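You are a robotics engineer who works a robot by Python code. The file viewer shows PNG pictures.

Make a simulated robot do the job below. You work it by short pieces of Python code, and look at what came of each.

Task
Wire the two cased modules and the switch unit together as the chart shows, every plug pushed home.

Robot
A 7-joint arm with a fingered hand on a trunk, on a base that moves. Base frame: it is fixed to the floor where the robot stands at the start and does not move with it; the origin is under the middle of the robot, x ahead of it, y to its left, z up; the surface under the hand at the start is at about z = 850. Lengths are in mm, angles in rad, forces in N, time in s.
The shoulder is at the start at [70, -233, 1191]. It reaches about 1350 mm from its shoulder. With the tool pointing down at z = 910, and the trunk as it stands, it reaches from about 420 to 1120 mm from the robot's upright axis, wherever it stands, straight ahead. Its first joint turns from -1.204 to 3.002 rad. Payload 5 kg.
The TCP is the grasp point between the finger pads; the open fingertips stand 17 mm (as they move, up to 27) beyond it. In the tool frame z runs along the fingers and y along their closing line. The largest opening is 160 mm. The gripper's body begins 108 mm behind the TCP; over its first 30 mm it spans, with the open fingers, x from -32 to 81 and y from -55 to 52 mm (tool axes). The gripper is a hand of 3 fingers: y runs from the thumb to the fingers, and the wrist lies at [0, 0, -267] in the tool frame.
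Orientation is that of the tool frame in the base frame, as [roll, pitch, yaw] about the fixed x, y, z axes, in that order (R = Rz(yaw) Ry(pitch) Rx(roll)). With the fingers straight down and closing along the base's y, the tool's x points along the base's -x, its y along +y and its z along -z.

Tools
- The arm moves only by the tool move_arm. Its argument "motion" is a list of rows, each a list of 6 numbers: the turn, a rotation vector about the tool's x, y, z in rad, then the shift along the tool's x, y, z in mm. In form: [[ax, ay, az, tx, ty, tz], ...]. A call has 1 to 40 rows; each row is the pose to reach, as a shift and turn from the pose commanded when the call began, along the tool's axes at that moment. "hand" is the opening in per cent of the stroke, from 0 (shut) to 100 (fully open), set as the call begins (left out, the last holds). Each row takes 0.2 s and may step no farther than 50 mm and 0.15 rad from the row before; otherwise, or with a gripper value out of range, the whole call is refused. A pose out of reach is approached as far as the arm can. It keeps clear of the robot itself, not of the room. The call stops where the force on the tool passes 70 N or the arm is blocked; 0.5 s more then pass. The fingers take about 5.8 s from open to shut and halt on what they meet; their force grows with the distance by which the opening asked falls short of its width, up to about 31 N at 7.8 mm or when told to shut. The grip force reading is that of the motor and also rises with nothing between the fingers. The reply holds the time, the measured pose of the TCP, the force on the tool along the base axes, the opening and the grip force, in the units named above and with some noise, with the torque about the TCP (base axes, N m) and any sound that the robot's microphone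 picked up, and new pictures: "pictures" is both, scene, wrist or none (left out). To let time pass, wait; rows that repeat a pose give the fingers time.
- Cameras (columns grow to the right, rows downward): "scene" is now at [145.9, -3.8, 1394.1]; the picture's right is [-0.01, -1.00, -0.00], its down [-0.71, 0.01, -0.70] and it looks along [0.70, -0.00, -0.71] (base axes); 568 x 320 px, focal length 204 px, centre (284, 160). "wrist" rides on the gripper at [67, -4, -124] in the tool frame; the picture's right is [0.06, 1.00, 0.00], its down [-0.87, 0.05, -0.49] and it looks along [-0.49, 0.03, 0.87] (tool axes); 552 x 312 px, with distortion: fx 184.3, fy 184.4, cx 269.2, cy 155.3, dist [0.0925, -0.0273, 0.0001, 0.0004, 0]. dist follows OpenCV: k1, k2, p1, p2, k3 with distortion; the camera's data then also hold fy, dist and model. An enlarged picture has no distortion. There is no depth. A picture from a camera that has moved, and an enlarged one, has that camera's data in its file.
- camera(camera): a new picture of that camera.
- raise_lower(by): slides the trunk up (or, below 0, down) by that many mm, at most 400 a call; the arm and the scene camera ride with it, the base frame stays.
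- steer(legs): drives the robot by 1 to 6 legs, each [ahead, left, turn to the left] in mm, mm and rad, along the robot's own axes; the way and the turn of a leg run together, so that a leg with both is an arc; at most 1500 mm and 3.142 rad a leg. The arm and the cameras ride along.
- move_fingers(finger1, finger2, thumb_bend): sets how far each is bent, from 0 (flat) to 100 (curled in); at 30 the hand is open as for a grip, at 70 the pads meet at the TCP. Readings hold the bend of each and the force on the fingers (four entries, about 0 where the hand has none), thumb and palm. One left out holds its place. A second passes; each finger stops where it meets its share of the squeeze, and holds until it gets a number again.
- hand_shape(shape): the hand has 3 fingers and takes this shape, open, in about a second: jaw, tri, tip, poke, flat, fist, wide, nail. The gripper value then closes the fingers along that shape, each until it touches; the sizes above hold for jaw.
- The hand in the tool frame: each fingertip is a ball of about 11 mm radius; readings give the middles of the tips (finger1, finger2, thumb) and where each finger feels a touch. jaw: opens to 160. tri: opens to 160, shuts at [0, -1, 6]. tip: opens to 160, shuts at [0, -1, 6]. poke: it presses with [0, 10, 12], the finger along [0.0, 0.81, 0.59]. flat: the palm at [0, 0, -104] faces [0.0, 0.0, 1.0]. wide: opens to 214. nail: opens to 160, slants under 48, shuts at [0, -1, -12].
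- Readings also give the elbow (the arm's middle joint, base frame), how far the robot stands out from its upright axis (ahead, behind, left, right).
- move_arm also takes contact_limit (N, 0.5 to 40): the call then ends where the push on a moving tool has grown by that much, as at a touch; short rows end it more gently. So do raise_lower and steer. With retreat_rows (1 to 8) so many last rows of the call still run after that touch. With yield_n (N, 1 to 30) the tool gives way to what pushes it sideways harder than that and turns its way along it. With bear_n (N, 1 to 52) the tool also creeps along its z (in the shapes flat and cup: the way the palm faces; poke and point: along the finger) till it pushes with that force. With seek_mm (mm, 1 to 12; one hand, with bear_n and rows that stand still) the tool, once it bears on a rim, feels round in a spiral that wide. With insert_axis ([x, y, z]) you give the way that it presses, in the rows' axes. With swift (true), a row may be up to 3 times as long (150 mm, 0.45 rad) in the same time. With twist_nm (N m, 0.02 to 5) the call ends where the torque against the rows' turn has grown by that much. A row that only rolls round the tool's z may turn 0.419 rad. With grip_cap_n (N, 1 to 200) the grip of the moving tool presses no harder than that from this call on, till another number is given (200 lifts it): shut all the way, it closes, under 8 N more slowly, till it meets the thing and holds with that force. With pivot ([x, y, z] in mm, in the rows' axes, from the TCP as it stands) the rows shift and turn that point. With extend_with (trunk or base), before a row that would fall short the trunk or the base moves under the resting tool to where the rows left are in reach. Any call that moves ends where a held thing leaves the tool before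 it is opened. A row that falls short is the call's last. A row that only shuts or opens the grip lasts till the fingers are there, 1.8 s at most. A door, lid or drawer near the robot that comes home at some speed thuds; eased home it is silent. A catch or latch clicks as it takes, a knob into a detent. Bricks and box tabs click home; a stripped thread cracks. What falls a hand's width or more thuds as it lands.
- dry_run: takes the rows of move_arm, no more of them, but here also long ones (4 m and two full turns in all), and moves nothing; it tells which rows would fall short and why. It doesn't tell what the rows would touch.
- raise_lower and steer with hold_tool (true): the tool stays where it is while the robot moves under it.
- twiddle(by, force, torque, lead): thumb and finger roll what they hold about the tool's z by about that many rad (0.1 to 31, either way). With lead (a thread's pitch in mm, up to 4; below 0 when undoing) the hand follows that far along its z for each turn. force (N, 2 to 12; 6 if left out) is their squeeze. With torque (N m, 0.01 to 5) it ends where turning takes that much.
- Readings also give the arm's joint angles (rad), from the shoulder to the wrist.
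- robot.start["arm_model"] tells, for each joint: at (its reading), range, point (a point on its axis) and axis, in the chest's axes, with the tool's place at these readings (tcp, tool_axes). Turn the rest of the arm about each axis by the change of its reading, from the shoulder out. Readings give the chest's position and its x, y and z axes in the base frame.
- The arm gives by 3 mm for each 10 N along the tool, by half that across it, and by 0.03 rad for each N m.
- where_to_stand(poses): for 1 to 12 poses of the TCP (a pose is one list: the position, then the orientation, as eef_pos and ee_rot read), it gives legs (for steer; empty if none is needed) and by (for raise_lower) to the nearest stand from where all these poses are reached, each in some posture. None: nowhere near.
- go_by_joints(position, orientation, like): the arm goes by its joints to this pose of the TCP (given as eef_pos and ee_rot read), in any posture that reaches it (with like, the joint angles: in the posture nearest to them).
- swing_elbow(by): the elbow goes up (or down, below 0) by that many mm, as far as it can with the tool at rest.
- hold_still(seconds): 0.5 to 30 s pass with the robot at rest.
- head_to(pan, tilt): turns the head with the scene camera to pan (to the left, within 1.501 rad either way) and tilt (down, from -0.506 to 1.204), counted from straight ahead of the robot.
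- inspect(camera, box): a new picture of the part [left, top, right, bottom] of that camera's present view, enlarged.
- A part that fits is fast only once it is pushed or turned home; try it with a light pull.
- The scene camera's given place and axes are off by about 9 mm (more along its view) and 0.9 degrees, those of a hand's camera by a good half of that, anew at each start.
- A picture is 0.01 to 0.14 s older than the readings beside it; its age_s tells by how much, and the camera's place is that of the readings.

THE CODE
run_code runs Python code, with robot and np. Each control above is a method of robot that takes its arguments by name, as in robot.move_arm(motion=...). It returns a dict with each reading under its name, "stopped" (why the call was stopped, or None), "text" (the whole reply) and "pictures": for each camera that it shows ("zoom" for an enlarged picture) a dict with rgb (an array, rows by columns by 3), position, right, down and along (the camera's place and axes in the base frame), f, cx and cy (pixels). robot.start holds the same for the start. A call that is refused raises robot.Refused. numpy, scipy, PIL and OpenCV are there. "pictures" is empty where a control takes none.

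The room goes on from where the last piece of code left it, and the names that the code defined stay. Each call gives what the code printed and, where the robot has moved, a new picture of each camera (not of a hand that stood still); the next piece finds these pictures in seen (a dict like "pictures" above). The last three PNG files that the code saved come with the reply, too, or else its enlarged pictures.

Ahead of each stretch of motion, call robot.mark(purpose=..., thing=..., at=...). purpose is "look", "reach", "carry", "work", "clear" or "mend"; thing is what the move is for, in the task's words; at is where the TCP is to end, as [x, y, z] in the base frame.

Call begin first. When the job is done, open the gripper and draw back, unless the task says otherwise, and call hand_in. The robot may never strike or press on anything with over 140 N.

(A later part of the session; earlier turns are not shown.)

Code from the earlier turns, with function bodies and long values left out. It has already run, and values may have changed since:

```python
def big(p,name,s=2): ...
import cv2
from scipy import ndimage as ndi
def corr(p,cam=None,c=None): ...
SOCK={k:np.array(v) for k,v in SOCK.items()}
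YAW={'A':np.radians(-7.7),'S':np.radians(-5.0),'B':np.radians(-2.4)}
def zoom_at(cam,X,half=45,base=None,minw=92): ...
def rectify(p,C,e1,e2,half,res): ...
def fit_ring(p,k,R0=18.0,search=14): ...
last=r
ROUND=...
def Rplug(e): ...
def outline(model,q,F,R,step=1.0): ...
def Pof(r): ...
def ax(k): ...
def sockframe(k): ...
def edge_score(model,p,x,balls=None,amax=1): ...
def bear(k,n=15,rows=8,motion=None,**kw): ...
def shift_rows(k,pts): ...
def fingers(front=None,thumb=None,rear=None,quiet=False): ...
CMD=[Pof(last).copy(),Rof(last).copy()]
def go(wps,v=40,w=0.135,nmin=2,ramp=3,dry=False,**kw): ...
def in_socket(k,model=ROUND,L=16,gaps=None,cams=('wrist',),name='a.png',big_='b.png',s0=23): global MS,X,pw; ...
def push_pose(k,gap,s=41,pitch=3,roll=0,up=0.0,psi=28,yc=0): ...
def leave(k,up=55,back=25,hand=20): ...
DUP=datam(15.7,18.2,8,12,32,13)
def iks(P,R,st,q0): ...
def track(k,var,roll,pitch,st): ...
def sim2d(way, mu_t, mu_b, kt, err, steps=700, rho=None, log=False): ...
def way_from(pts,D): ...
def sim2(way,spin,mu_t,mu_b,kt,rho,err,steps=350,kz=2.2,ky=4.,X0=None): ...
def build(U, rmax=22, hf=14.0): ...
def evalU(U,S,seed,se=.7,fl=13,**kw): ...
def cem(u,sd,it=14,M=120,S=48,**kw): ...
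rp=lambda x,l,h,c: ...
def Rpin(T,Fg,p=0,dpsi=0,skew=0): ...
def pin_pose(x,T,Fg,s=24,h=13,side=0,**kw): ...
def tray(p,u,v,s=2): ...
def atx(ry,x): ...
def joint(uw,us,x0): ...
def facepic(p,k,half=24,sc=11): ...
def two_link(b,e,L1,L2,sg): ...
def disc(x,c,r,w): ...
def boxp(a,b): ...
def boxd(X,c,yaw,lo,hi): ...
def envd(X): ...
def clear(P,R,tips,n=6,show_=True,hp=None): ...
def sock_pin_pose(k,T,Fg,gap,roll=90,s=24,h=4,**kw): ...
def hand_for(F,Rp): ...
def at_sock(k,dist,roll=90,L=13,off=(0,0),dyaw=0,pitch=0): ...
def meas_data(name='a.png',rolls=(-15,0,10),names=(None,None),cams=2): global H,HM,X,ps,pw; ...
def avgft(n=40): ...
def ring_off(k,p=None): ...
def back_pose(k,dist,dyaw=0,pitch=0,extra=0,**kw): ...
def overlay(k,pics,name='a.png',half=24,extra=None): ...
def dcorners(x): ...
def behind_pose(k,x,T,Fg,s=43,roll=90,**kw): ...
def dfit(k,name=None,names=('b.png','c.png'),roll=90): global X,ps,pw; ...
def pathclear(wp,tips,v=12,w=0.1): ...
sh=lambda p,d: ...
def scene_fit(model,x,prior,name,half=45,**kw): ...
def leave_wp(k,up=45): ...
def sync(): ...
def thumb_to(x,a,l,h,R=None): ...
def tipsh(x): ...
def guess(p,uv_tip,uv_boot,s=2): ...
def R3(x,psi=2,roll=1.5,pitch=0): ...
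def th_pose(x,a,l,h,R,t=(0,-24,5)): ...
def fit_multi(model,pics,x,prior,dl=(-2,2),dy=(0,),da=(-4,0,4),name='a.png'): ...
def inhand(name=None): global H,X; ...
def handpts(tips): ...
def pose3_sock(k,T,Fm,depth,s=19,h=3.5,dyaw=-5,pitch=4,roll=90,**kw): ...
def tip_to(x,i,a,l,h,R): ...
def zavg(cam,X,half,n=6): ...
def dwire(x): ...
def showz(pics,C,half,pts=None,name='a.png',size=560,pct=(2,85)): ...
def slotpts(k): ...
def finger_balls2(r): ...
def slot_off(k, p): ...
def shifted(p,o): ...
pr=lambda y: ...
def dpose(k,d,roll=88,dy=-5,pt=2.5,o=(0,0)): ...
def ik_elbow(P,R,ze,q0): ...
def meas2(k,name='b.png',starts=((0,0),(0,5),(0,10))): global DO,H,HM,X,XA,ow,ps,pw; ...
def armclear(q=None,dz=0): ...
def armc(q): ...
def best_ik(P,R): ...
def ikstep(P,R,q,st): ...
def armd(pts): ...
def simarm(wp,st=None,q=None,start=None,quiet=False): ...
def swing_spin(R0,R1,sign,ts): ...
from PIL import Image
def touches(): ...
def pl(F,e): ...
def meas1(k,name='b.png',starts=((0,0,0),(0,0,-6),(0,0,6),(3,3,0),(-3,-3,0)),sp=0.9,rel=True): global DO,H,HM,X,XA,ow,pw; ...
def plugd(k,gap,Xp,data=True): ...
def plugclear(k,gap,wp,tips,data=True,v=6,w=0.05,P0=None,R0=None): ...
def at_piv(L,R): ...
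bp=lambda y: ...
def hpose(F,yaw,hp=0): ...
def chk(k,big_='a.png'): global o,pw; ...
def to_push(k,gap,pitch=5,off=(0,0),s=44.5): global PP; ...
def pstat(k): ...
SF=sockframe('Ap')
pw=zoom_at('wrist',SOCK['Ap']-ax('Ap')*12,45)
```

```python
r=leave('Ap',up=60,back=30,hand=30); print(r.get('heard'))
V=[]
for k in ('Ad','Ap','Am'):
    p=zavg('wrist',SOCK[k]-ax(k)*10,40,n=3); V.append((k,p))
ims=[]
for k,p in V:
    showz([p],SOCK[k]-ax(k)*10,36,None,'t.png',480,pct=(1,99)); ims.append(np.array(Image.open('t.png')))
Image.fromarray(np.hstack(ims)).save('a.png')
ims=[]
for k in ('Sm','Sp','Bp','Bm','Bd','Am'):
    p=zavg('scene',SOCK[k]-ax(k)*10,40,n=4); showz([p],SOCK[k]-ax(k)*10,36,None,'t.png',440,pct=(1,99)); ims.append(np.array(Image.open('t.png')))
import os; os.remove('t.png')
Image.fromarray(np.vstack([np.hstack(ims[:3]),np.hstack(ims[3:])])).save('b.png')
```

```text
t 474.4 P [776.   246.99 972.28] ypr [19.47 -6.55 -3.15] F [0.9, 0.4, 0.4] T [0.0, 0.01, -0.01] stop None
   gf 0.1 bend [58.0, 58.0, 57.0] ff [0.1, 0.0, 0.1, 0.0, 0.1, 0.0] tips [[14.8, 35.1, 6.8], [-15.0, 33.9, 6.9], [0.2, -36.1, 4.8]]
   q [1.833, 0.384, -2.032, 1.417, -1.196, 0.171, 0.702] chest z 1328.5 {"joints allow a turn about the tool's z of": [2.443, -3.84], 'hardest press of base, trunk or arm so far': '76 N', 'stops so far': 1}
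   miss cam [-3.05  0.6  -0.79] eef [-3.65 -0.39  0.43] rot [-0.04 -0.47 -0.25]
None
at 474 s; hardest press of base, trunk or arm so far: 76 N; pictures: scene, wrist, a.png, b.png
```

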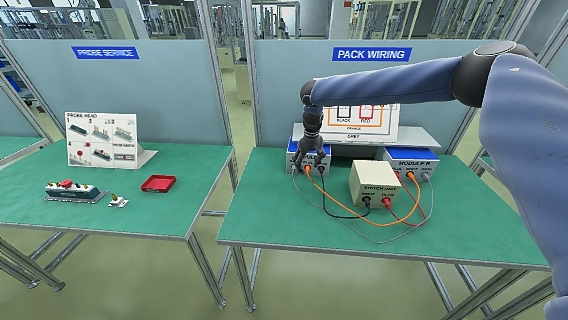

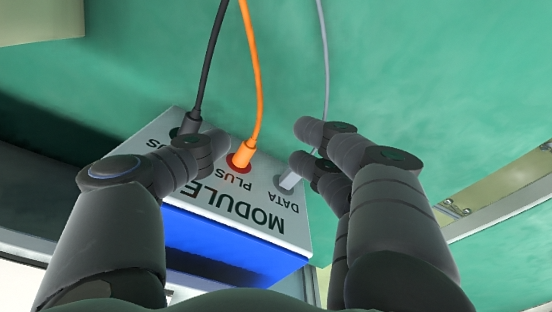

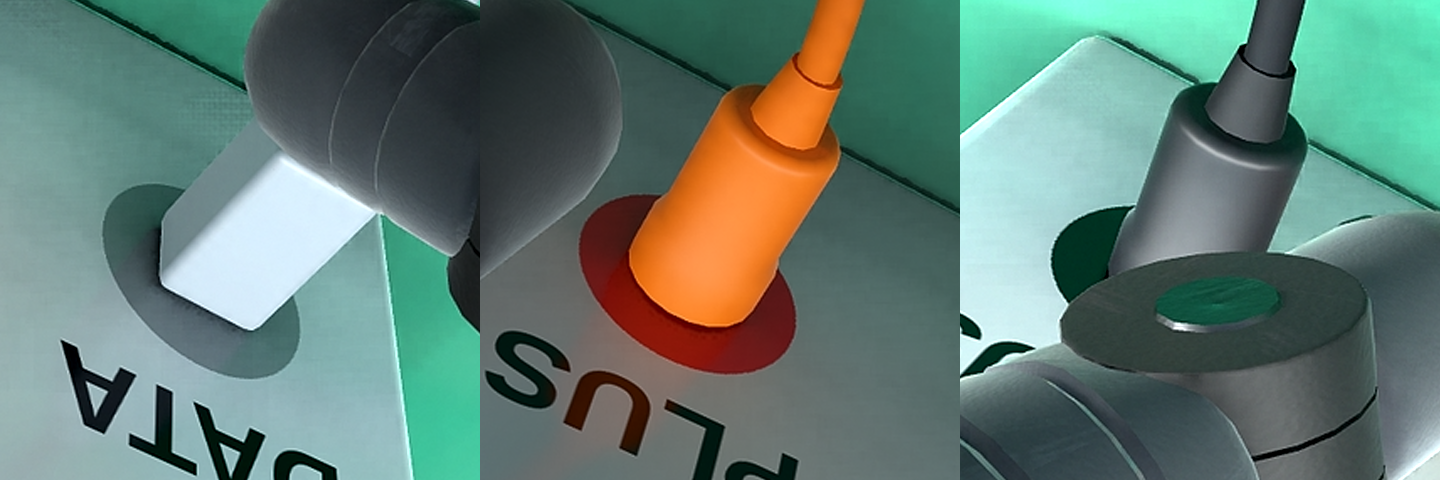

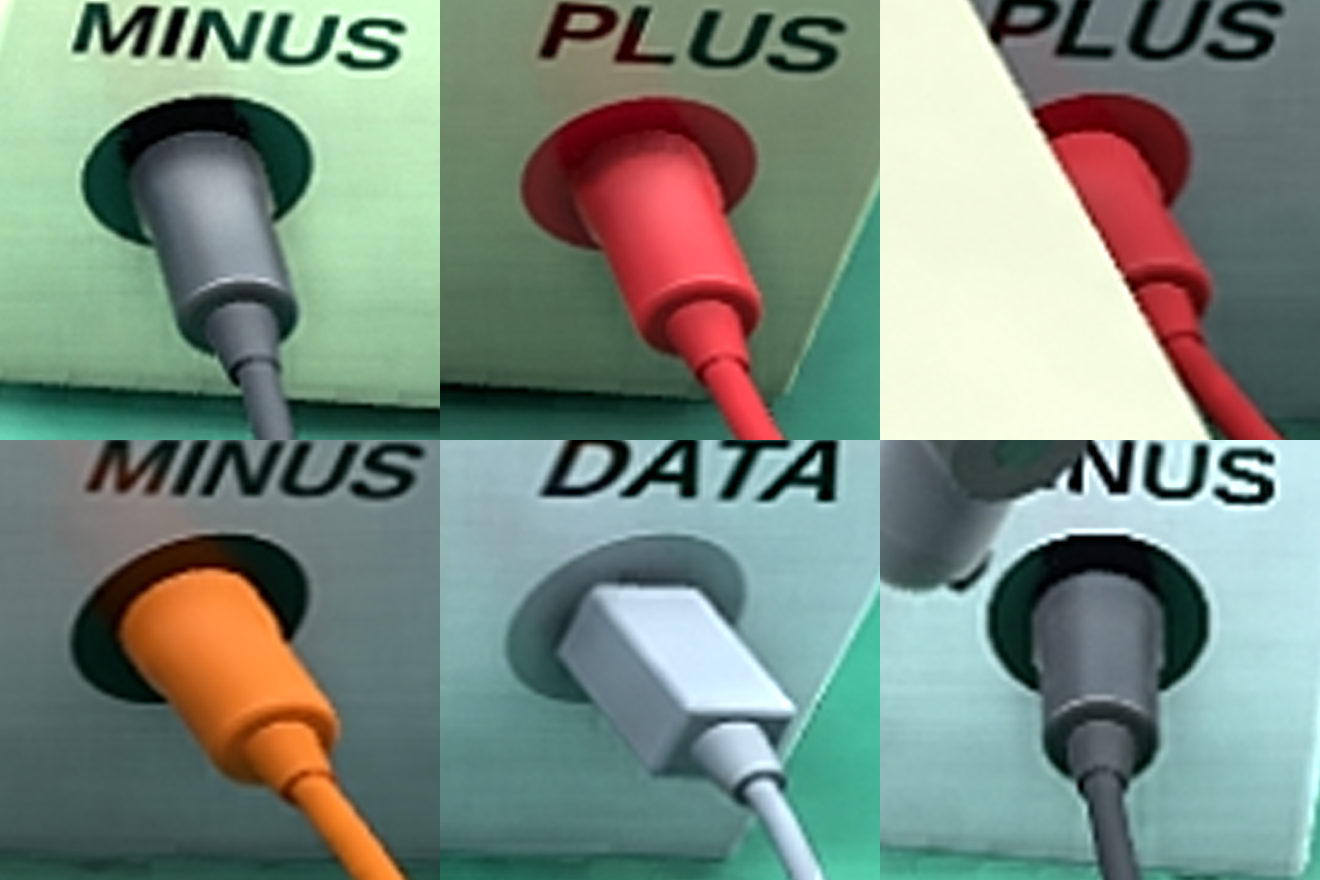

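```python
sync(); tgt=(np.array([600,215,1075.]),CMD[1]); wp=[(np.array([715,240,1030.]),CMD[1]),tgt]
res=pathclear(wp,[[15,70,6],[-15,70,6],[0,-70,5]]); ok=go(wp,dry=True)
robot.mark(purpose='clear',thing='wired pack',at=[float(v) for v in tgt[0]])
r=go(wp,v=26,hand=70); print(r.get('heard'))
ims=[]
for k in ('Ad','Ap','Am','Sm','Sp','Bp','Bm','Bd'):
    p=zavg('scene',SOCK[k]-ax(k)*10,40,n=4); p['rgb']=np.clip(p['avg'],0,255).astype(np.uint8); S_=sockframe(k)
    uv,q,R_,Xr,vis=fit_ring(p,k,search=4); y=np.degrees(YAW[k[0]]); M=DUP if k[1]=='d' else ROUND; rl=90 if k[1]=='d' else 0
    sc=[(edge_score(M,p,np.r_[Xr-ax(k)*g,y+dy,dp,rl]),g,dy,dp) for g in np.arange(-2,6.1,.5) for dy in (-3,-1.5,0,1.5,3) for dp in (0,1.5)]
    b=max(sc); print(k,'ring q %.2f'%q,(S_.T@(Xr-SOCK[k])).round(1),'gap',b[1:],'score %.2f'%b[0])
    x=np.r_[Xr,y+b[2],b[3],rl]; R=Rplug(x[3:]); pts=outline(M,corr(p),x[:3],R)[0]; pts=pts[pts[:,0]<0.5][::2]
    showz([p],SOCK[k]-ax(k)*14,34,x[:3]+pts[:,:3]@R.T,'t.png',360,pct=(1,99)); ims.append(np.array(Image.open('t.png')))
os.remove('t.png'); Image.fromarray(np.vstack([np.hstack(ims[:4]),np.hstack(ims[4:])])).save('b.png')
p=zoom_at('scene',np.array([720,0,900.]),260); big(p,'c.png')
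```

```text
min clearance (38.1, 'thj1', 'A') at 0 of 19 end (116.5, 'thnail', 'S')
8 every row is in reach
t 477.0 P [ 599.24  213.23 1074.64] ypr [19.54 -6.8  -3.27] F [0.7, -0.6, -0.3] T [-0.03, 0.01, -0.03] stop None
   gf 0.0 bend [42.0, 42.0, 43.0] ff [0.0, 0.0, 0.0, 0.0, 0.1, 0.1] tips [[14.4, 66.1, 6.8], [-14.5, 65.2, 5.6], [-0.5, -68.1, 4.2]]
   q [2.046, 0.588, -2.004, 1.941, -1.264, 0.173, 0.979] chest z 1328.8 {"joints allow a turn about the tool's z of": [2.094, -4.014], 'hardest press of base, trunk or arm so far': '76 N', 'stops so far': 1}
   miss cam [-0.76 -1.77 -0.36] eef [-1.4 -0.9  0.4] rot [-0.02 -0.28  0.06]
None
Ad ring q 0.77 [-0.   0.4  0.2] gap (np.float64(-1.0), 0, 1.5) score 2.91
Ap ring q 0.17 [-0.   2.1 -4.1] gap (np.float64(6.0), -3, 1.5) score 0.92
Am ring q 0.85 [0.  0.4 0.2] gap (np.float64(1.0), 0, 0) score 2.95
Sm ring q 0.85 [-0.   1.4  0.1] gap (np.float64(1.0), -1.5, 0) score 2.67
Sp ring q 0.81 [-0.   0.4 -0.2] gap (np.float64(0.5), 0, 0) score 2.51
Bp ring q 0.50 [-0.  -0.7  1.4] gap (np.float64(1.0), -3, 1.5) score 1.10
Bm ring q 0.80 [-0.   0.6  0.3] gap (np.float64(-0.5), 0, 0) score 2.97
Bd ring q 0.76 [0.  0.7 0.4] gap (np.float64(0.0), -1.5, 0) score 2.72
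at 477 s; hardest press of base, trunk or arm so far: 76 N; pictures: scene, wrist, b.png, c.png
```

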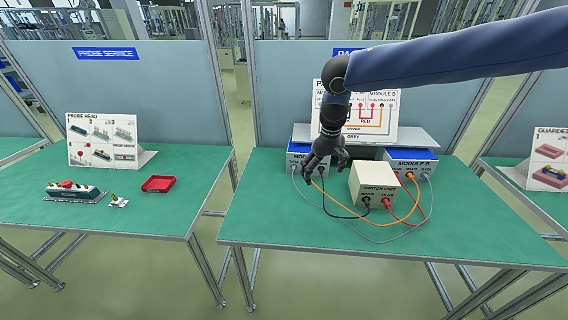

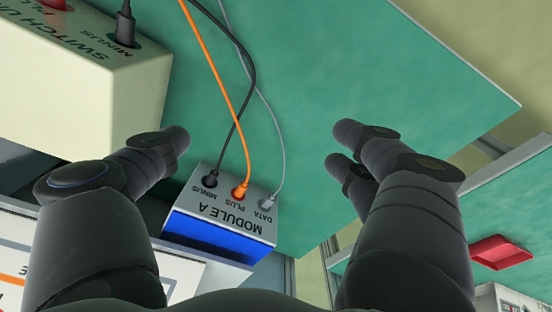

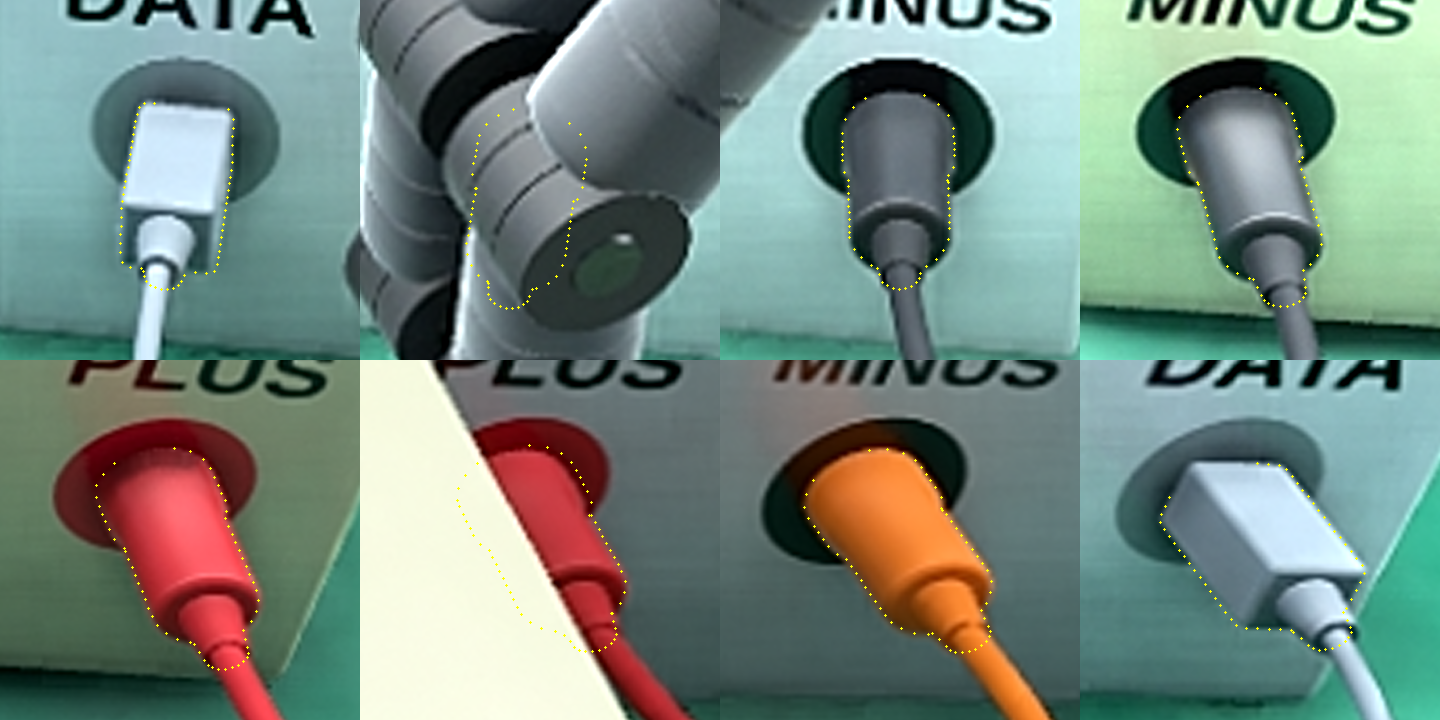

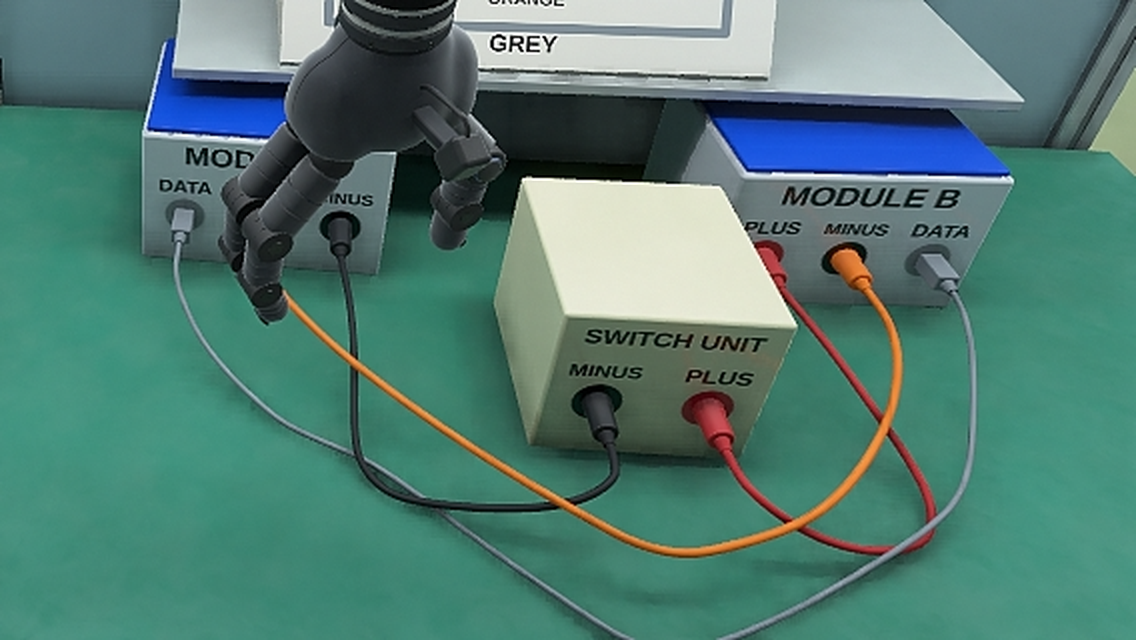

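```python
ims=[]
for k in ('Ap','Am','Sm'):
    p=zavg('wrist',SOCK[k]-ax(k)*10,45,n=4); p['rgb']=np.clip(p['avg'],0,255).astype(np.uint8); S_=sockframe(k)
    uv,q,R_,Xr,vis=fit_ring(p,k,search=7); y=np.degrees(YAW[k[0]])
    sc=[(edge_score(ROUND,p,np.r_[Xr-ax(k)*g,y+dy,dp,0]),g,dy,dp) for g in np.arange(-2,6.1,.25) for dy in (-3,-2,-1,0,1,2,3) for dp in (-1,0,1)]
    b=max(sc); print(k,'ring q %.2f'%q,(S_.T@(Xr-SOCK[k])).round(1),'gap',b[1:],'score %.2f'%b[0])
    x=np.r_[Xr,y+b[2],b[3],0]; R=Rplug(x[3:]); pts=outline(ROUND,corr(p),x[:3],R)[0]; pts=pts[pts[:,0]<0.5][::2]
    showz([p],SOCK[k]-ax(k)*14,34,x[:3]+pts[:,:3]@R.T,'t.png',480,pct=(1,99)); ims.append(np.array(Image.open('t.png')))
os.remove('t.png'); Image.fromarray(np.hstack(ims)).save('b.png')
```

```text
Ap ring q 0.84 [-0.  -1.1  0.9] gap (np.float64(2.0), 3, -1) score 2.90
Am ring q 0.82 [ 0.  -1.   0.9] gap (np.float64(1.0), 1, -1) score 2.82
Sm ring q 0.82 [ 0.  -0.1  0.1] gap (np.float64(0.5), -2, 0) score 2.18
at 477 s; hardest press of base, trunk or arm so far: 76 N; pictures: b.png
```

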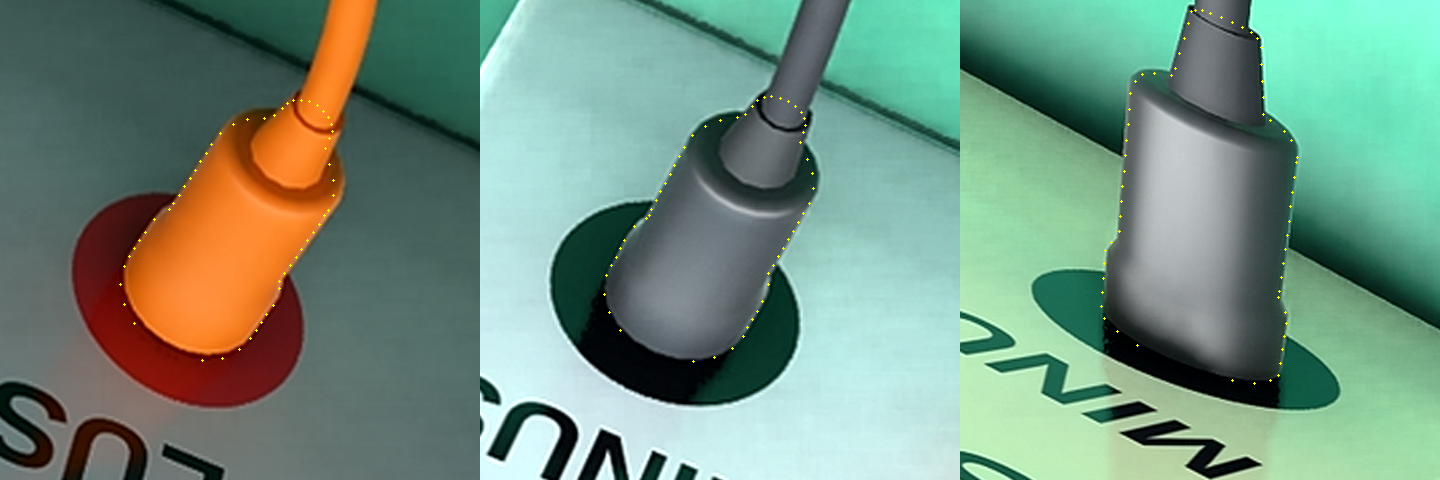

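```python
def rimgap(p,k,lab):
    p=dict(p); 
    if 'avg' in p: p['rgb']=np.clip(p['avg'],0,255).astype(np.uint8)
    y=YAW[k[0]]; e1=np.array([np.sin(y),-np.cos(y),0]); e2=np.array([0,0,-1.])
    uv,q,R_,Xr,vis=fit_ring(p,k,search=7); im=rectify(p,Xr,e1,e2,24,0.1).astype(float)
    v=corr(p)['position']-Xr; d=np.array([v@e1,v@e2]); t=np.linalg.norm(d)/(-v@ax(k)); a0=np.arctan2(d[1],d[0]); rr=np.arange(4,22,0.1); pr=0
    for a in a0+np.radians(np.arange(-15,16,3)): pr=pr+np.stack([ndi.map_coordinates(im[...,c],[240+rr*10*np.sin(a),240+rr*10*np.cos(a)],order=1) for c in range(3)],-1)/11
    g=np.abs(ndi.gaussian_filter1d(pr@[.3,.59,.11],3,order=1)); i1=g[rr<14].argmax(); i2=g[rr>=14].argmax()+(rr<14).sum()
    print(lab,'tan %.2f rim %.2f ring %.2f (fit %.2f) -> gap %.2f'%(t,rr[i1],rr[i2],R_,(10.2-rr[i1])/t))
    o=(255*(im/255)**0.7).astype(np.uint8); 
    for a in np.linspace(0,6.28,36): cv2.circle(o,(int(240+102*np.cos(a)),int(240+102*np.sin(a))),1,(255,255,0),-1)
    return o
ims=[rimgap(V[1][1],'Ap','Ap near')]
for k in ('Ap','Am','Sm'): ims.append(rimgap(zavg('wrist',SOCK[k]-ax(k)*10,30,n=6),k,k+' wrist'))
for k in ('Am','Sm','Sp','Bm'): ims.append(rimgap(zavg('scene',SOCK[k]-ax(k)*10,30,n=6),k,k+' scene'))
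Image.fromarray(np.vstack([np.hstack(ims[:4]),np.hstack(ims[4:])])).resize((1440,720),Image.LANCZOS).save('b.png')
```

```text
Ap near tan 1.23 rim 9.00 ring 18.10 (fit 18.21) -> gap 0.97
Ap wrist tan 0.93 rim 9.30 ring 18.00 (fit 18.14) -> gap 0.97
Am wrist tan 0.89 rim 10.10 ring 18.00 (fit 18.19) -> gap 0.11
Sm wrist tan 2.62 rim 9.70 ring 17.90 (fit 18.11) -> gap 0.19
Am scene tan 0.77 rim 10.10 ring 18.10 (fit 18.17) -> gap 0.13
Sm scene tan 1.11 rim 10.10 ring 18.10 (fit 18.21) -> gap 0.09
Sp scene tan 1.17 rim 5.00 ring 18.10 (fit 18.18) -> gap 4.46
Bm scene tan 1.08 rim 10.60 ring 18.10 (fit 18.14) -> gap -0.37
at 477 s; hardest press of base, trunk or arm so far: 76 N; pictures: b.png
```

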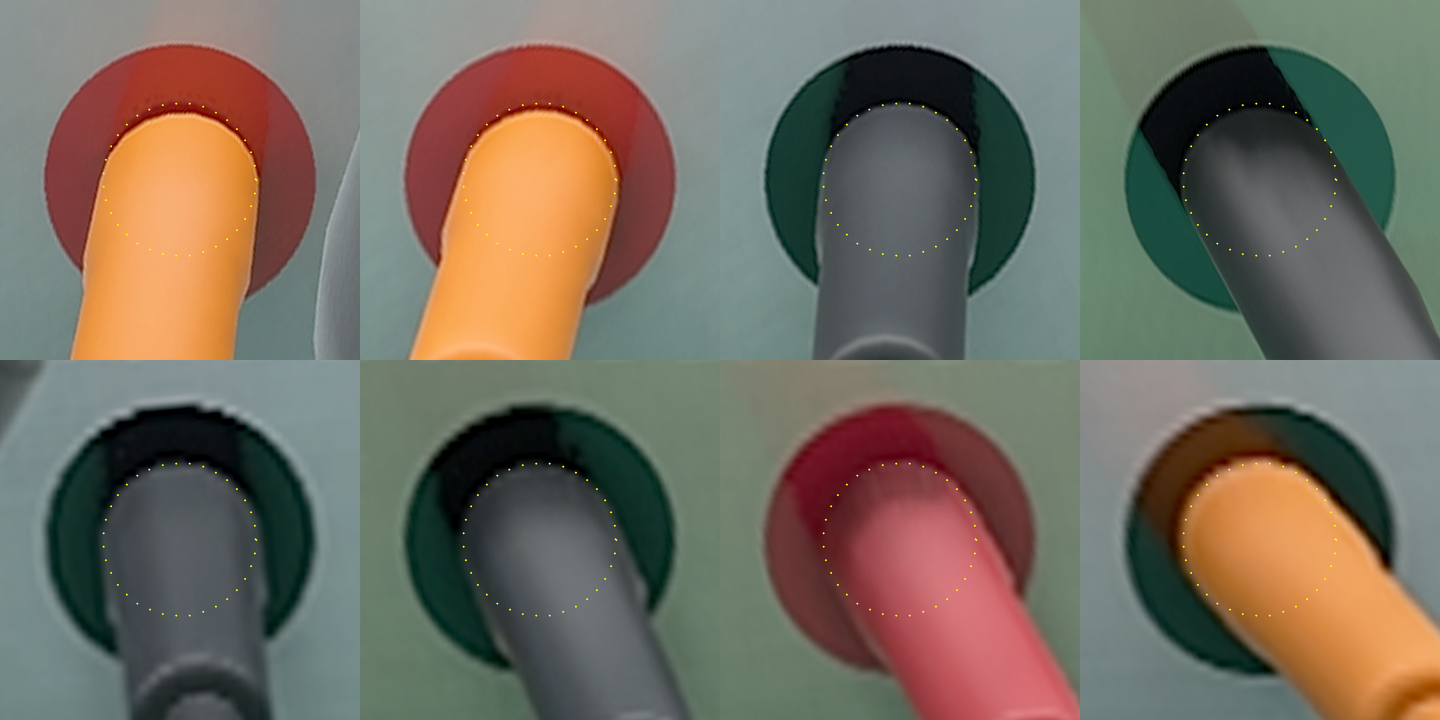

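```python
ims=[]
for k,off in (('Sp',None),('Bp',(0.6,0.3))):
    p=zavg('scene',SOCK[k]-ax(k)*10,30,n=10); p['rgb']=np.clip(p['avg'],0,255).astype(np.uint8)
    y=YAW[k[0]]; e1=np.array([np.sin(y),-np.cos(y),0]); e2=np.array([0,0,-1.])
    Xr=fit_ring(p,k,search=4)[3] if off is None else SOCK[k]+sockframe(k)@np.r_[0,off]
    im=rectify(p,Xr,e1,e2,24,0.1).astype(float); rr=np.arange(4,22,0.1); pr=0
    for a in np.radians(np.arange(-115,-84,3)): pr=pr+np.stack([ndi.map_coordinates(im[...,c],[240+rr*10*np.sin(a),240+rr*10*np.cos(a)],order=1) for c in range(3)],-1)/11
    print(k,[(round(float(r_),1),int(v)) for r_,v in zip(rr[20::5],(pr@[.3,.59,.11])[20::5])])
    g=im@[.3,.59,.11]; lo,hi=np.percentile(g[70:230,200:300],[1,99]); o=np.repeat((np.clip((g-lo)/(hi-lo),0,1)*255).astype(np.uint8)[...,None],3,2).copy()
    for a in np.linspace(0,6.28,36): cv2.circle(o,(int(240+102*np.cos(a)),int(240+102*np.sin(a))),1,(255,255,0),-1); cv2.circle(o,(int(240+181*np.cos(a)),int(240+181*np.sin(a))),1,(0,255,255),-1)
    ims.append(o)
Image.fromarray(np.hstack(ims)).save('b.png')
```

```text
Sp [(6.0, 51), (6.5, 49), (7.0, 49), (7.5, 48), (8.0, 46), (8.5, 44), (9.0, 42), (9.5, 42), (10.0, 40), (10.5, 29), (11.0, 20), (11.5, 19), (12.0, 23), (12.5, 24), (13.0, 25), (13.5, 26), (14.0, 26), (14.5, 28), (15.0, 29), (15.5, 30), (16.0, 31), (16.5, 29), (17.0, 29), (17.5, 34), (18.0, 56), (18.5, 83), (19.0, 98), (19.5, 98), (20.0, 95), (20.5, 93), (21.0, 93), (21.5, 93)]
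Bp [(6.0, 95), (6.5, 96), (7.0, 95), (7.5, 96), (8.0, 97), (8.5, 99), (9.0, 104), (9.5, 100), (10.0, 80), (10.5, 53), (11.0, 36), (11.5, 32), (12.0, 35), (12.5, 39), (13.0, 40), (13.5, 40), (14.0, 41), (14.5, 42), (15.0, 43), (15.5, 45), (16.0, 45), (16.5, 43), (17.0, 39), (17.5, 43), (18.0, 69), (18.5, 100), (19.0, 114), (19.5, 111), (20.0, 107), (20.5, 106), (21.0, 106), (21.5, 106)]
at 477 s; hardest press of base, trunk or arm so far: 76 N; pictures: b.png
```

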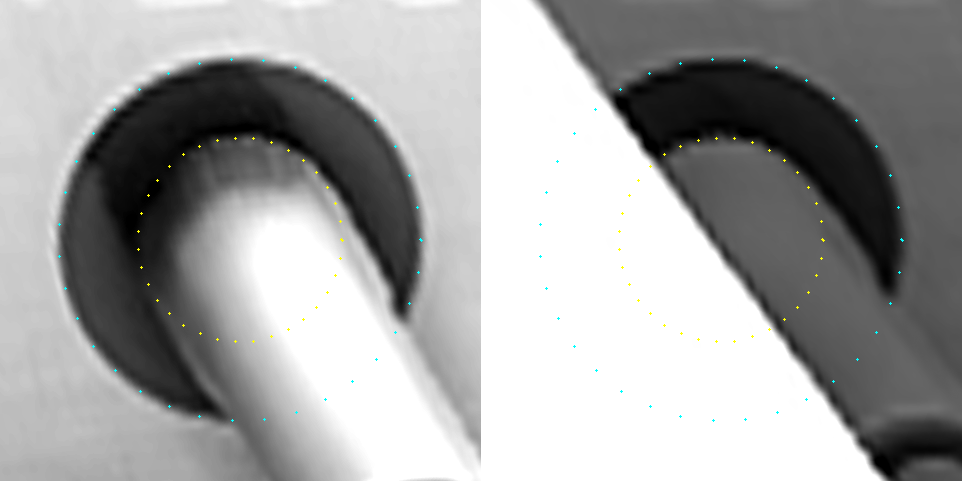

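```python
sync(); PP=push_pose('Ap',1.0,s=44,pitch=7,yc=-1); PP=(PP[0]+SF@np.array([0,-1.8,0.5]),PP[1])
wp=[(PP[0]+SF@np.array([-75,0,105]),PP[1]),(PP[0]+SF@np.array([-10,0,30]),PP[1]),PP]
T24=[[15,30,6],[-15,30,6],[0,-31,5]]
res=pathclear(wp,T24); plugclear('Ap',1,wp,T24,False)
robot.mark(purpose='reach',thing='rear of the orange plug in module A',at=[float(v) for v in PP[0]])
r=go(wp,v=18,ramp=4,hand=24)
pstat('Ap'); in_socket('Ap',gaps=(0,2),name='b.png',big_='a.png'); o=ring_off('Ap',pw); _=rimgap(pw,'Ap','Ap')
```

```text
min clearance (11.5, 'thj2', 'A') at 24 of 25 end (11.5, 'thj2', 'A')
    [(214.2, 'f2nail', 'cable'), (203.5, 'f2nail', 'cable'), (191.3, 'f2nail', 'cable'), (173.9, 'thnail', 'cable'), (153.9, 'thnail', 'cable'), (133.5, 'thnail', 'cable'), (112.9, 'thnail', 'cable'), (92.7, 'thnail', 'cable'), (71.8, 'thnail', 'cable'), (51.3, 'thnail', 'plug'), (32.7, 'thnail', 'plug'), (17.2, 'thtip', 'plug')] min (7.1, 'f1tip', 'cable')
t 481.5 P [803.18 243.71 910.29] ypr [20.16 -6.04 -3.47] F [0.9, -1.0, 0.1] T [0.01, -0.02, 0.06] stop None
   gf 0.1 bend [61.0, 60.0, 60.0] ff [0.0, 0.1, 0.0, 0.1, 0.0, 0.1] tips [[14.8, 30.1, 6.8], [-15.0, 29.6, 6.7], [-0.1, -31.0, 3.9]]
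   q [1.778, 0.325, -2.114, 1.307, -1.108, 0.192, 0.658] chest z 1328.0 {"joints allow a turn about the tool's z of": [2.443, -3.84], 'hardest press of base, trunk or arm so far': '76 N', 'stops so far': 1}
   miss cam [0.18 0.5  0.41] eef [-0.39  1.29  0.12] rot [-0.21  0.07  0.17]
  finger [-52.5  29.2  -1.5] thumb [-37.5 -31.2   3.3] mid [-45.   -1.    0.9] F [ 1.  -0.9  0.1] None
  tip [14.09 -1.85  0.33] face [-1.9  -2.41  0.5 ] dyaw 2.0 pitch -0.6 roll -0.0
  score 2.92 pinch in socket [-45.    -0.98   0.88] in plug [-43.02   2.93  -0.09] rear [-76.17  20.69  -6.16] F [ 1.03 -0.86  0.1 ]
  ring q 0.78 R 18.13 [ 0.   -2.19  0.31] wrist
Ap tan 1.03 rim 9.20 ring 18.00 (fit 18.13) -> gap 0.98
at 481 s; hardest press of base, trunk or arm so far: 76 N; pictures: scene, wrist, a.png, b.png
```

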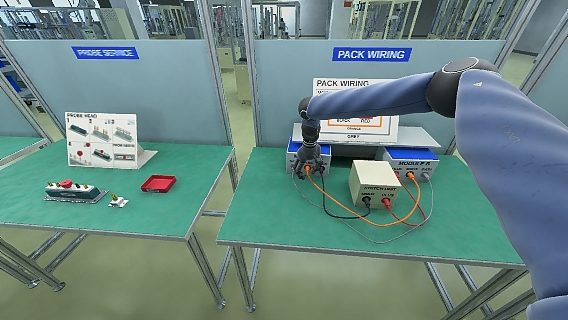

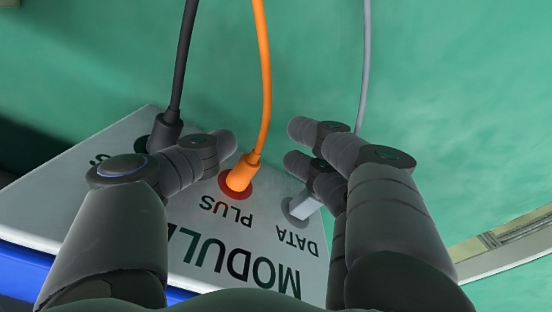

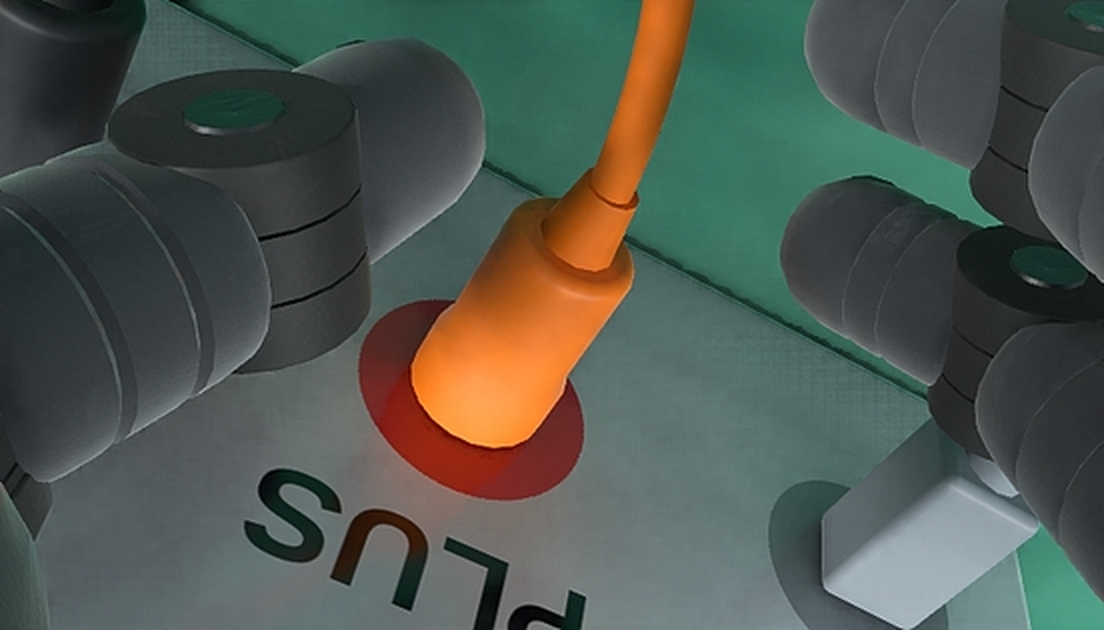

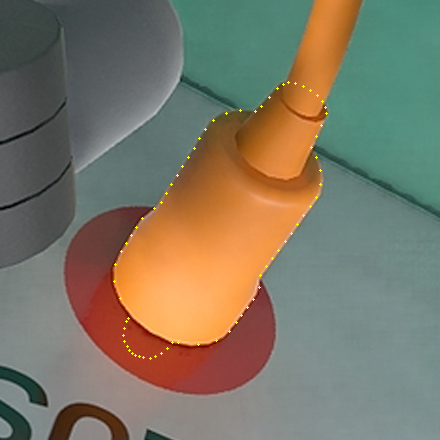

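```python
robot.mark(purpose='work',thing='orange plug into module A',at=[float(v) for v in Pof(last)+ax('Ap')*8])
r=fingers(front=70.5,thumb=70.6,rear=58); pstat('Ap')
r=bear('Ap',18,motion=shift_rows('Ap',[(-0.2,0.3),(-0.4,0.6),(-0.6,0.9),(-0.7,1.2),(-0.8,1.5),(-0.9,1.8),(-0.9,2.0),(-0.9,2.0)])); sync(); pstat('Ap')
pw=zavg('wrist',SOCK['Ap']-ax('Ap')*10,35,n=4); big(pw,'a.png'); Image.fromarray(rimgap(pw,'Ap','Ap')).save('b.png')
```

```text
t 482.7 P [804.07 244.67 910.42] ypr [20.01 -6.06 -3.6 ] F [2.1, -3.0, 0.1] T [-0.05, 0.0, -0.01] stop None
   gf 2.2 bend [57.0, 69.0, 70.0] ff [0.1, 1.7, 0.1, 0.0, 2.2, 0.0] tips [[15.0, 36.5, 6.3], [-14.7, 11.4, 7.3], [0.1, -11.1, 4.1]]
   q [1.778, 0.325, -2.114, 1.307, -1.108, 0.19, 0.66] chest z 1327.9 {'mean force': [1.08, -1.37, 0.08], 'touch': [None, [-12.0, 2.3, 7.1], [-6.7, -2.8, 5.7]], 'hardest press of base, trunk or arm so far': '76 N', 'stops so far': 1}
  finger [-43.4  14.1  -1. ] thumb [-46.2 -12.7   2.1] mid [-44.8   0.7   0.5] F [ 2.5 -2.7  0.1] None
t 484.8 P [811.28 240.26 911.39] ypr [20.05 -5.68 -3.4 ] F [-13.4, -1.3, -0.8] T [-0.05, 0.14, 0.0] stop None
   gf 9.2 bend [57.0, 67.0, 70.0] ff [0.0, 5.3, 0.1, 0.1, 13.1, 0.0] tips [[15.0, 36.5, 6.3], [-14.6, 14.4, 9.3], [0.1, -11.1, 4.1]]
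   q [1.773, 0.314, -2.115, 1.271, -1.112, 0.211, 0.635] chest z 1328.2 {'touch': [None, [-17.2, 6.4, 9.1], [-7.2, -8.8, 6.1]], "joints allow a turn about the tool's z of": [2.443, -3.84], 'hardest press of base, trunk or arm so far': '76 N', 'stops so far': 1}
   moved [ 7.77 -3.33  0.96]
  finger [-36.9  13.4  -2.2] thumb [-38.5 -16.    3. ] mid [-37.7  -1.3   0.4] F [-13.1  -3.2  -0.8] None
Ap tan 1.12 rim 10.30 ring 17.80 (fit 17.85) -> gap -0.09
at 485 s; hardest press of base, trunk or arm so far: 76 N; pictures: scene, wrist, a.png, b.png
```

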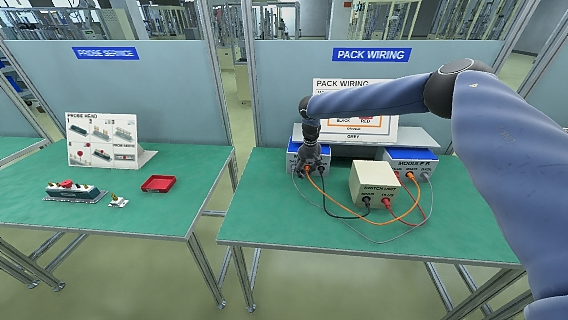

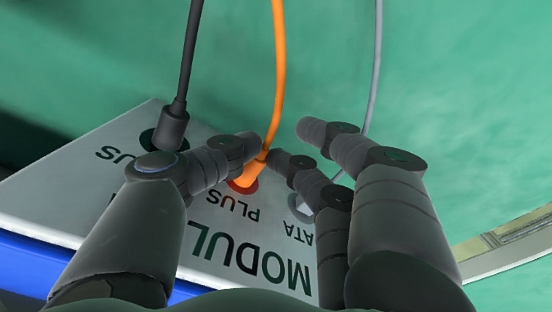

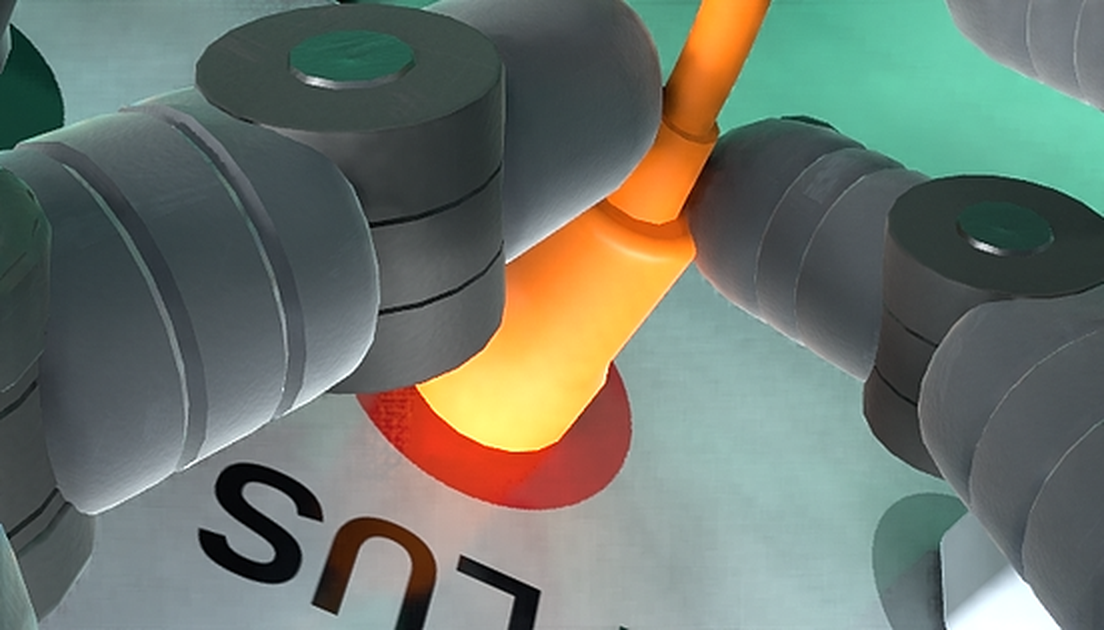

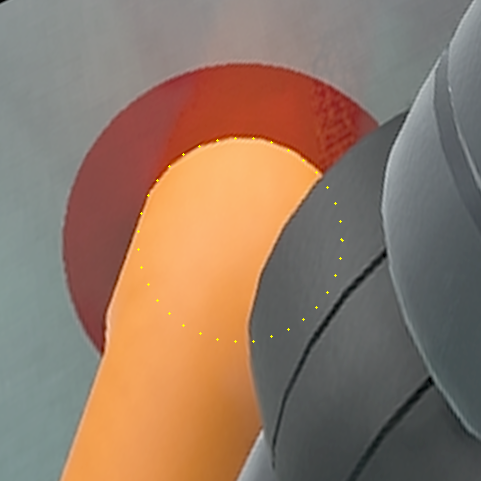

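```python
r=leave('Ap',up=60,back=30,hand=30); print(r.get('heard'))
pw=zavg('wrist',SOCK['Ap']-ax('Ap')*10,35,n=5); big(pw,'a.png'); Image.fromarray(rimgap(pw,'Ap','Ap')).save('b.png')
```

```text
t 486.8 P [779.26 247.73 971.74] ypr [20.06 -6.   -3.49] F [0.0, 0.6, 0.6] T [0.01, 0.01, -0.02] stop None
   gf 0.0 bend [58.0, 58.0, 58.0] ff [0.0, 0.0, 0.0, 0.0, 0.0, 0.0] tips [[14.7, 34.1, 5.8], [-15.3, 35.2, 6.0], [-0.3, -36.4, 5.1]]
   q [1.855, 0.361, -2.08, 1.405, -1.166, 0.206, 0.7] chest z 1327.1 {"joints allow a turn about the tool's z of": [2.443, -3.84], 'hardest press of base, trunk or arm so far': '76 N', 'stops so far': 1}
   miss cam [-2.33  3.18  0.35] eef [-2.18  1.85  1.21] rot [ 0.03 -0.33  0.  ]
None
Ap tan 1.27 rim 10.60 ring 18.20 (fit 18.27) -> gap -0.31
at 487 s; hardest press of base, trunk or arm so far: 76 N; pictures: scene, wrist, a.png, b.png
```

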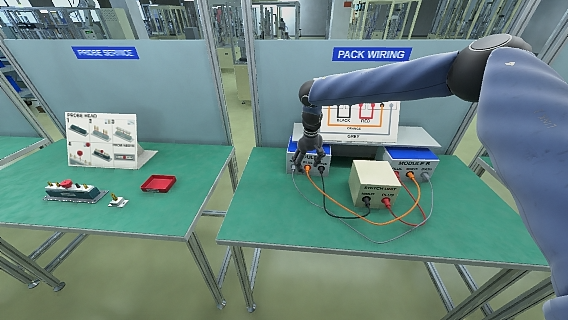

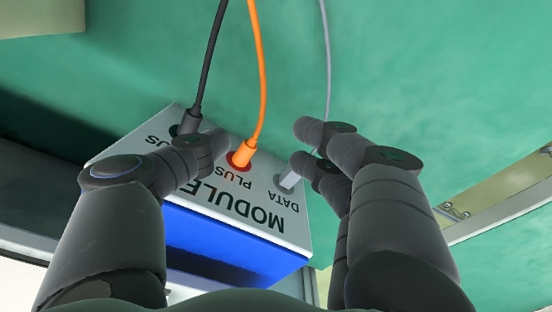

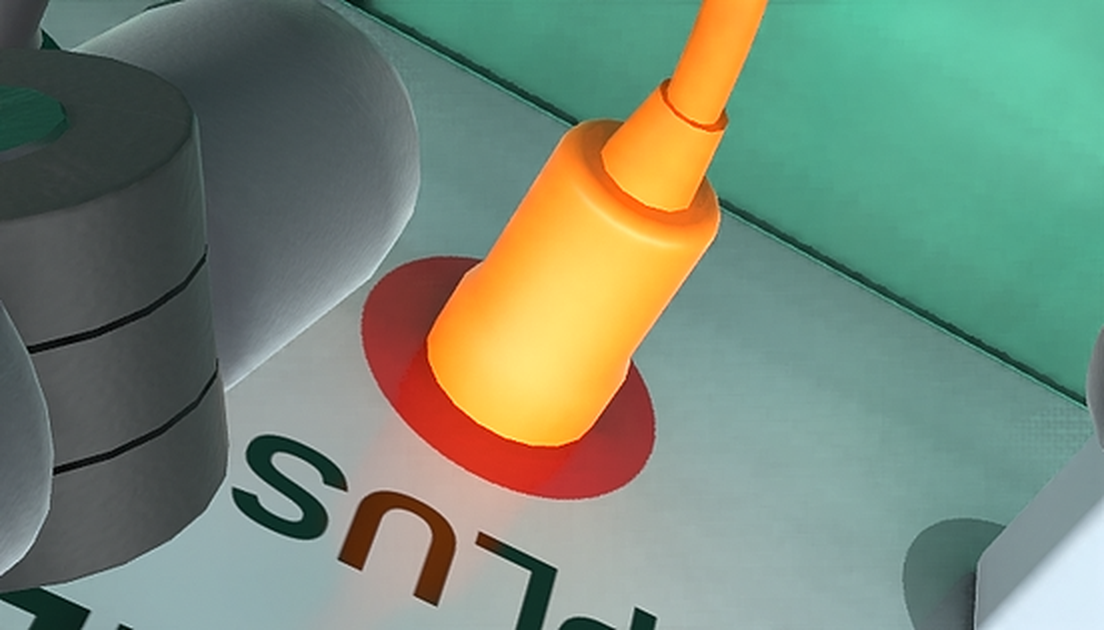

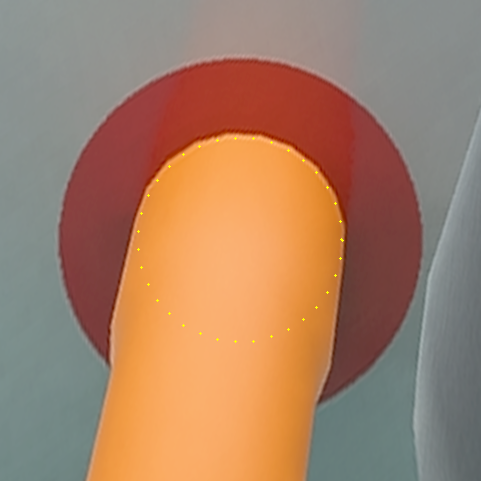

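```python
sync(); tgt=(np.array([570,215,1075.]),CMD[1]); wp=[(np.array([715,240,1030.]),CMD[1]),tgt]
robot.mark(purpose='clear',thing='wired pack',at=[float(v) for v in tgt[0]])
r=go(wp,v=26,hand=70); print(r.get('heard'))
for k in ('Ap','Am'): rimgap(zavg('wrist',SOCK[k]-ax(k)*10,30,n=4),k,k+' wrist')
for k in ('Sm','Bm'): rimgap(zavg('scene',SOCK[k]-ax(k)*10,30,n=4),k,k+' scene')
ims=[]
for k in ('Ad','Bd'):
    p=zavg('scene',SOCK[k]-ax(k)*10,30,n=6); p['rgb']=np.clip(p['avg'],0,255).astype(np.uint8)
    y=YAW[k[0]]; e1=np.array([np.sin(y),-np.cos(y),0]); e2=np.array([0,0,-1.]); Xr=fit_ring(p,k,search=4)[3]; im=rectify(p,Xr,e1,e2,24,0.1)
    g=np.abs(ndi.gaussian_filter1d(im[:,210:270].astype(float).mean((1,2)),3,order=1)); top=(240-(110+g[110:230].argmax()))/10; v=corr(p)['position']-Xr
    print(k,'top edge at %.1f mm, gap about %.1f'%(top,(7.4-top)/(v[2]/(-v@ax(k))))); ims.append(im)
Image.fromarray(np.hstack(ims)).save('b.png')
p=zoom_at('scene',np.array([720,0,900.]),260); big(p,'c.png'); p=zoom_at('wrist',SOCK['Ap'],110); big(p,'a.png')
```

```text
t 489.4 P [ 569.24  212.66 1076.4 ] ypr [20.05 -6.26 -3.6 ] F [-0.3, 0.6, 0.8] T [0.01, -0.01, -0.01] stop None
   gf 0.1 bend [42.0, 42.0, 43.0] ff [0.1, 0.0, 0.0, 0.1, 0.0, 0.1] tips [[15.0, 67.5, 7.8], [-14.5, 66.3, 6.7], [0.1, -67.4, 5.2]]
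   q [2.094, 0.59, -2.047, 2.014, -1.232, 0.187, 1.026] chest z 1327.6 {"joints allow a turn about the tool's z of": [1.92, -4.014], 'hardest press of base, trunk or arm so far': '76 N', 'stops so far': 1}
   miss cam [-0.76 -2.34  1.4 ] eef [-0.3 -1.5  0.2] rot [-0.02 -0.28 -0.02]
None
Ap wrist tan 0.87 rim 10.60 ring 18.10 (fit 18.21) -> gap -0.46
Am wrist tan 0.83 rim 10.20 ring 18.10 (fit 18.26) -> gap 0.00
Sm scene tan 1.11 rim 10.20 ring 18.10 (fit 18.21) -> gap 0.00
Bm scene tan 1.08 rim 10.80 ring 18.10 (fit 18.18) -> gap -0.56
Ad top edge at 6.8 mm, gap about 0.8
Bd top edge at 7.1 mm, gap about 0.4
at 489 s; hardest press of base, trunk or arm so far: 76 N; pictures: scene, wrist, b.png, c.png, a.png
```

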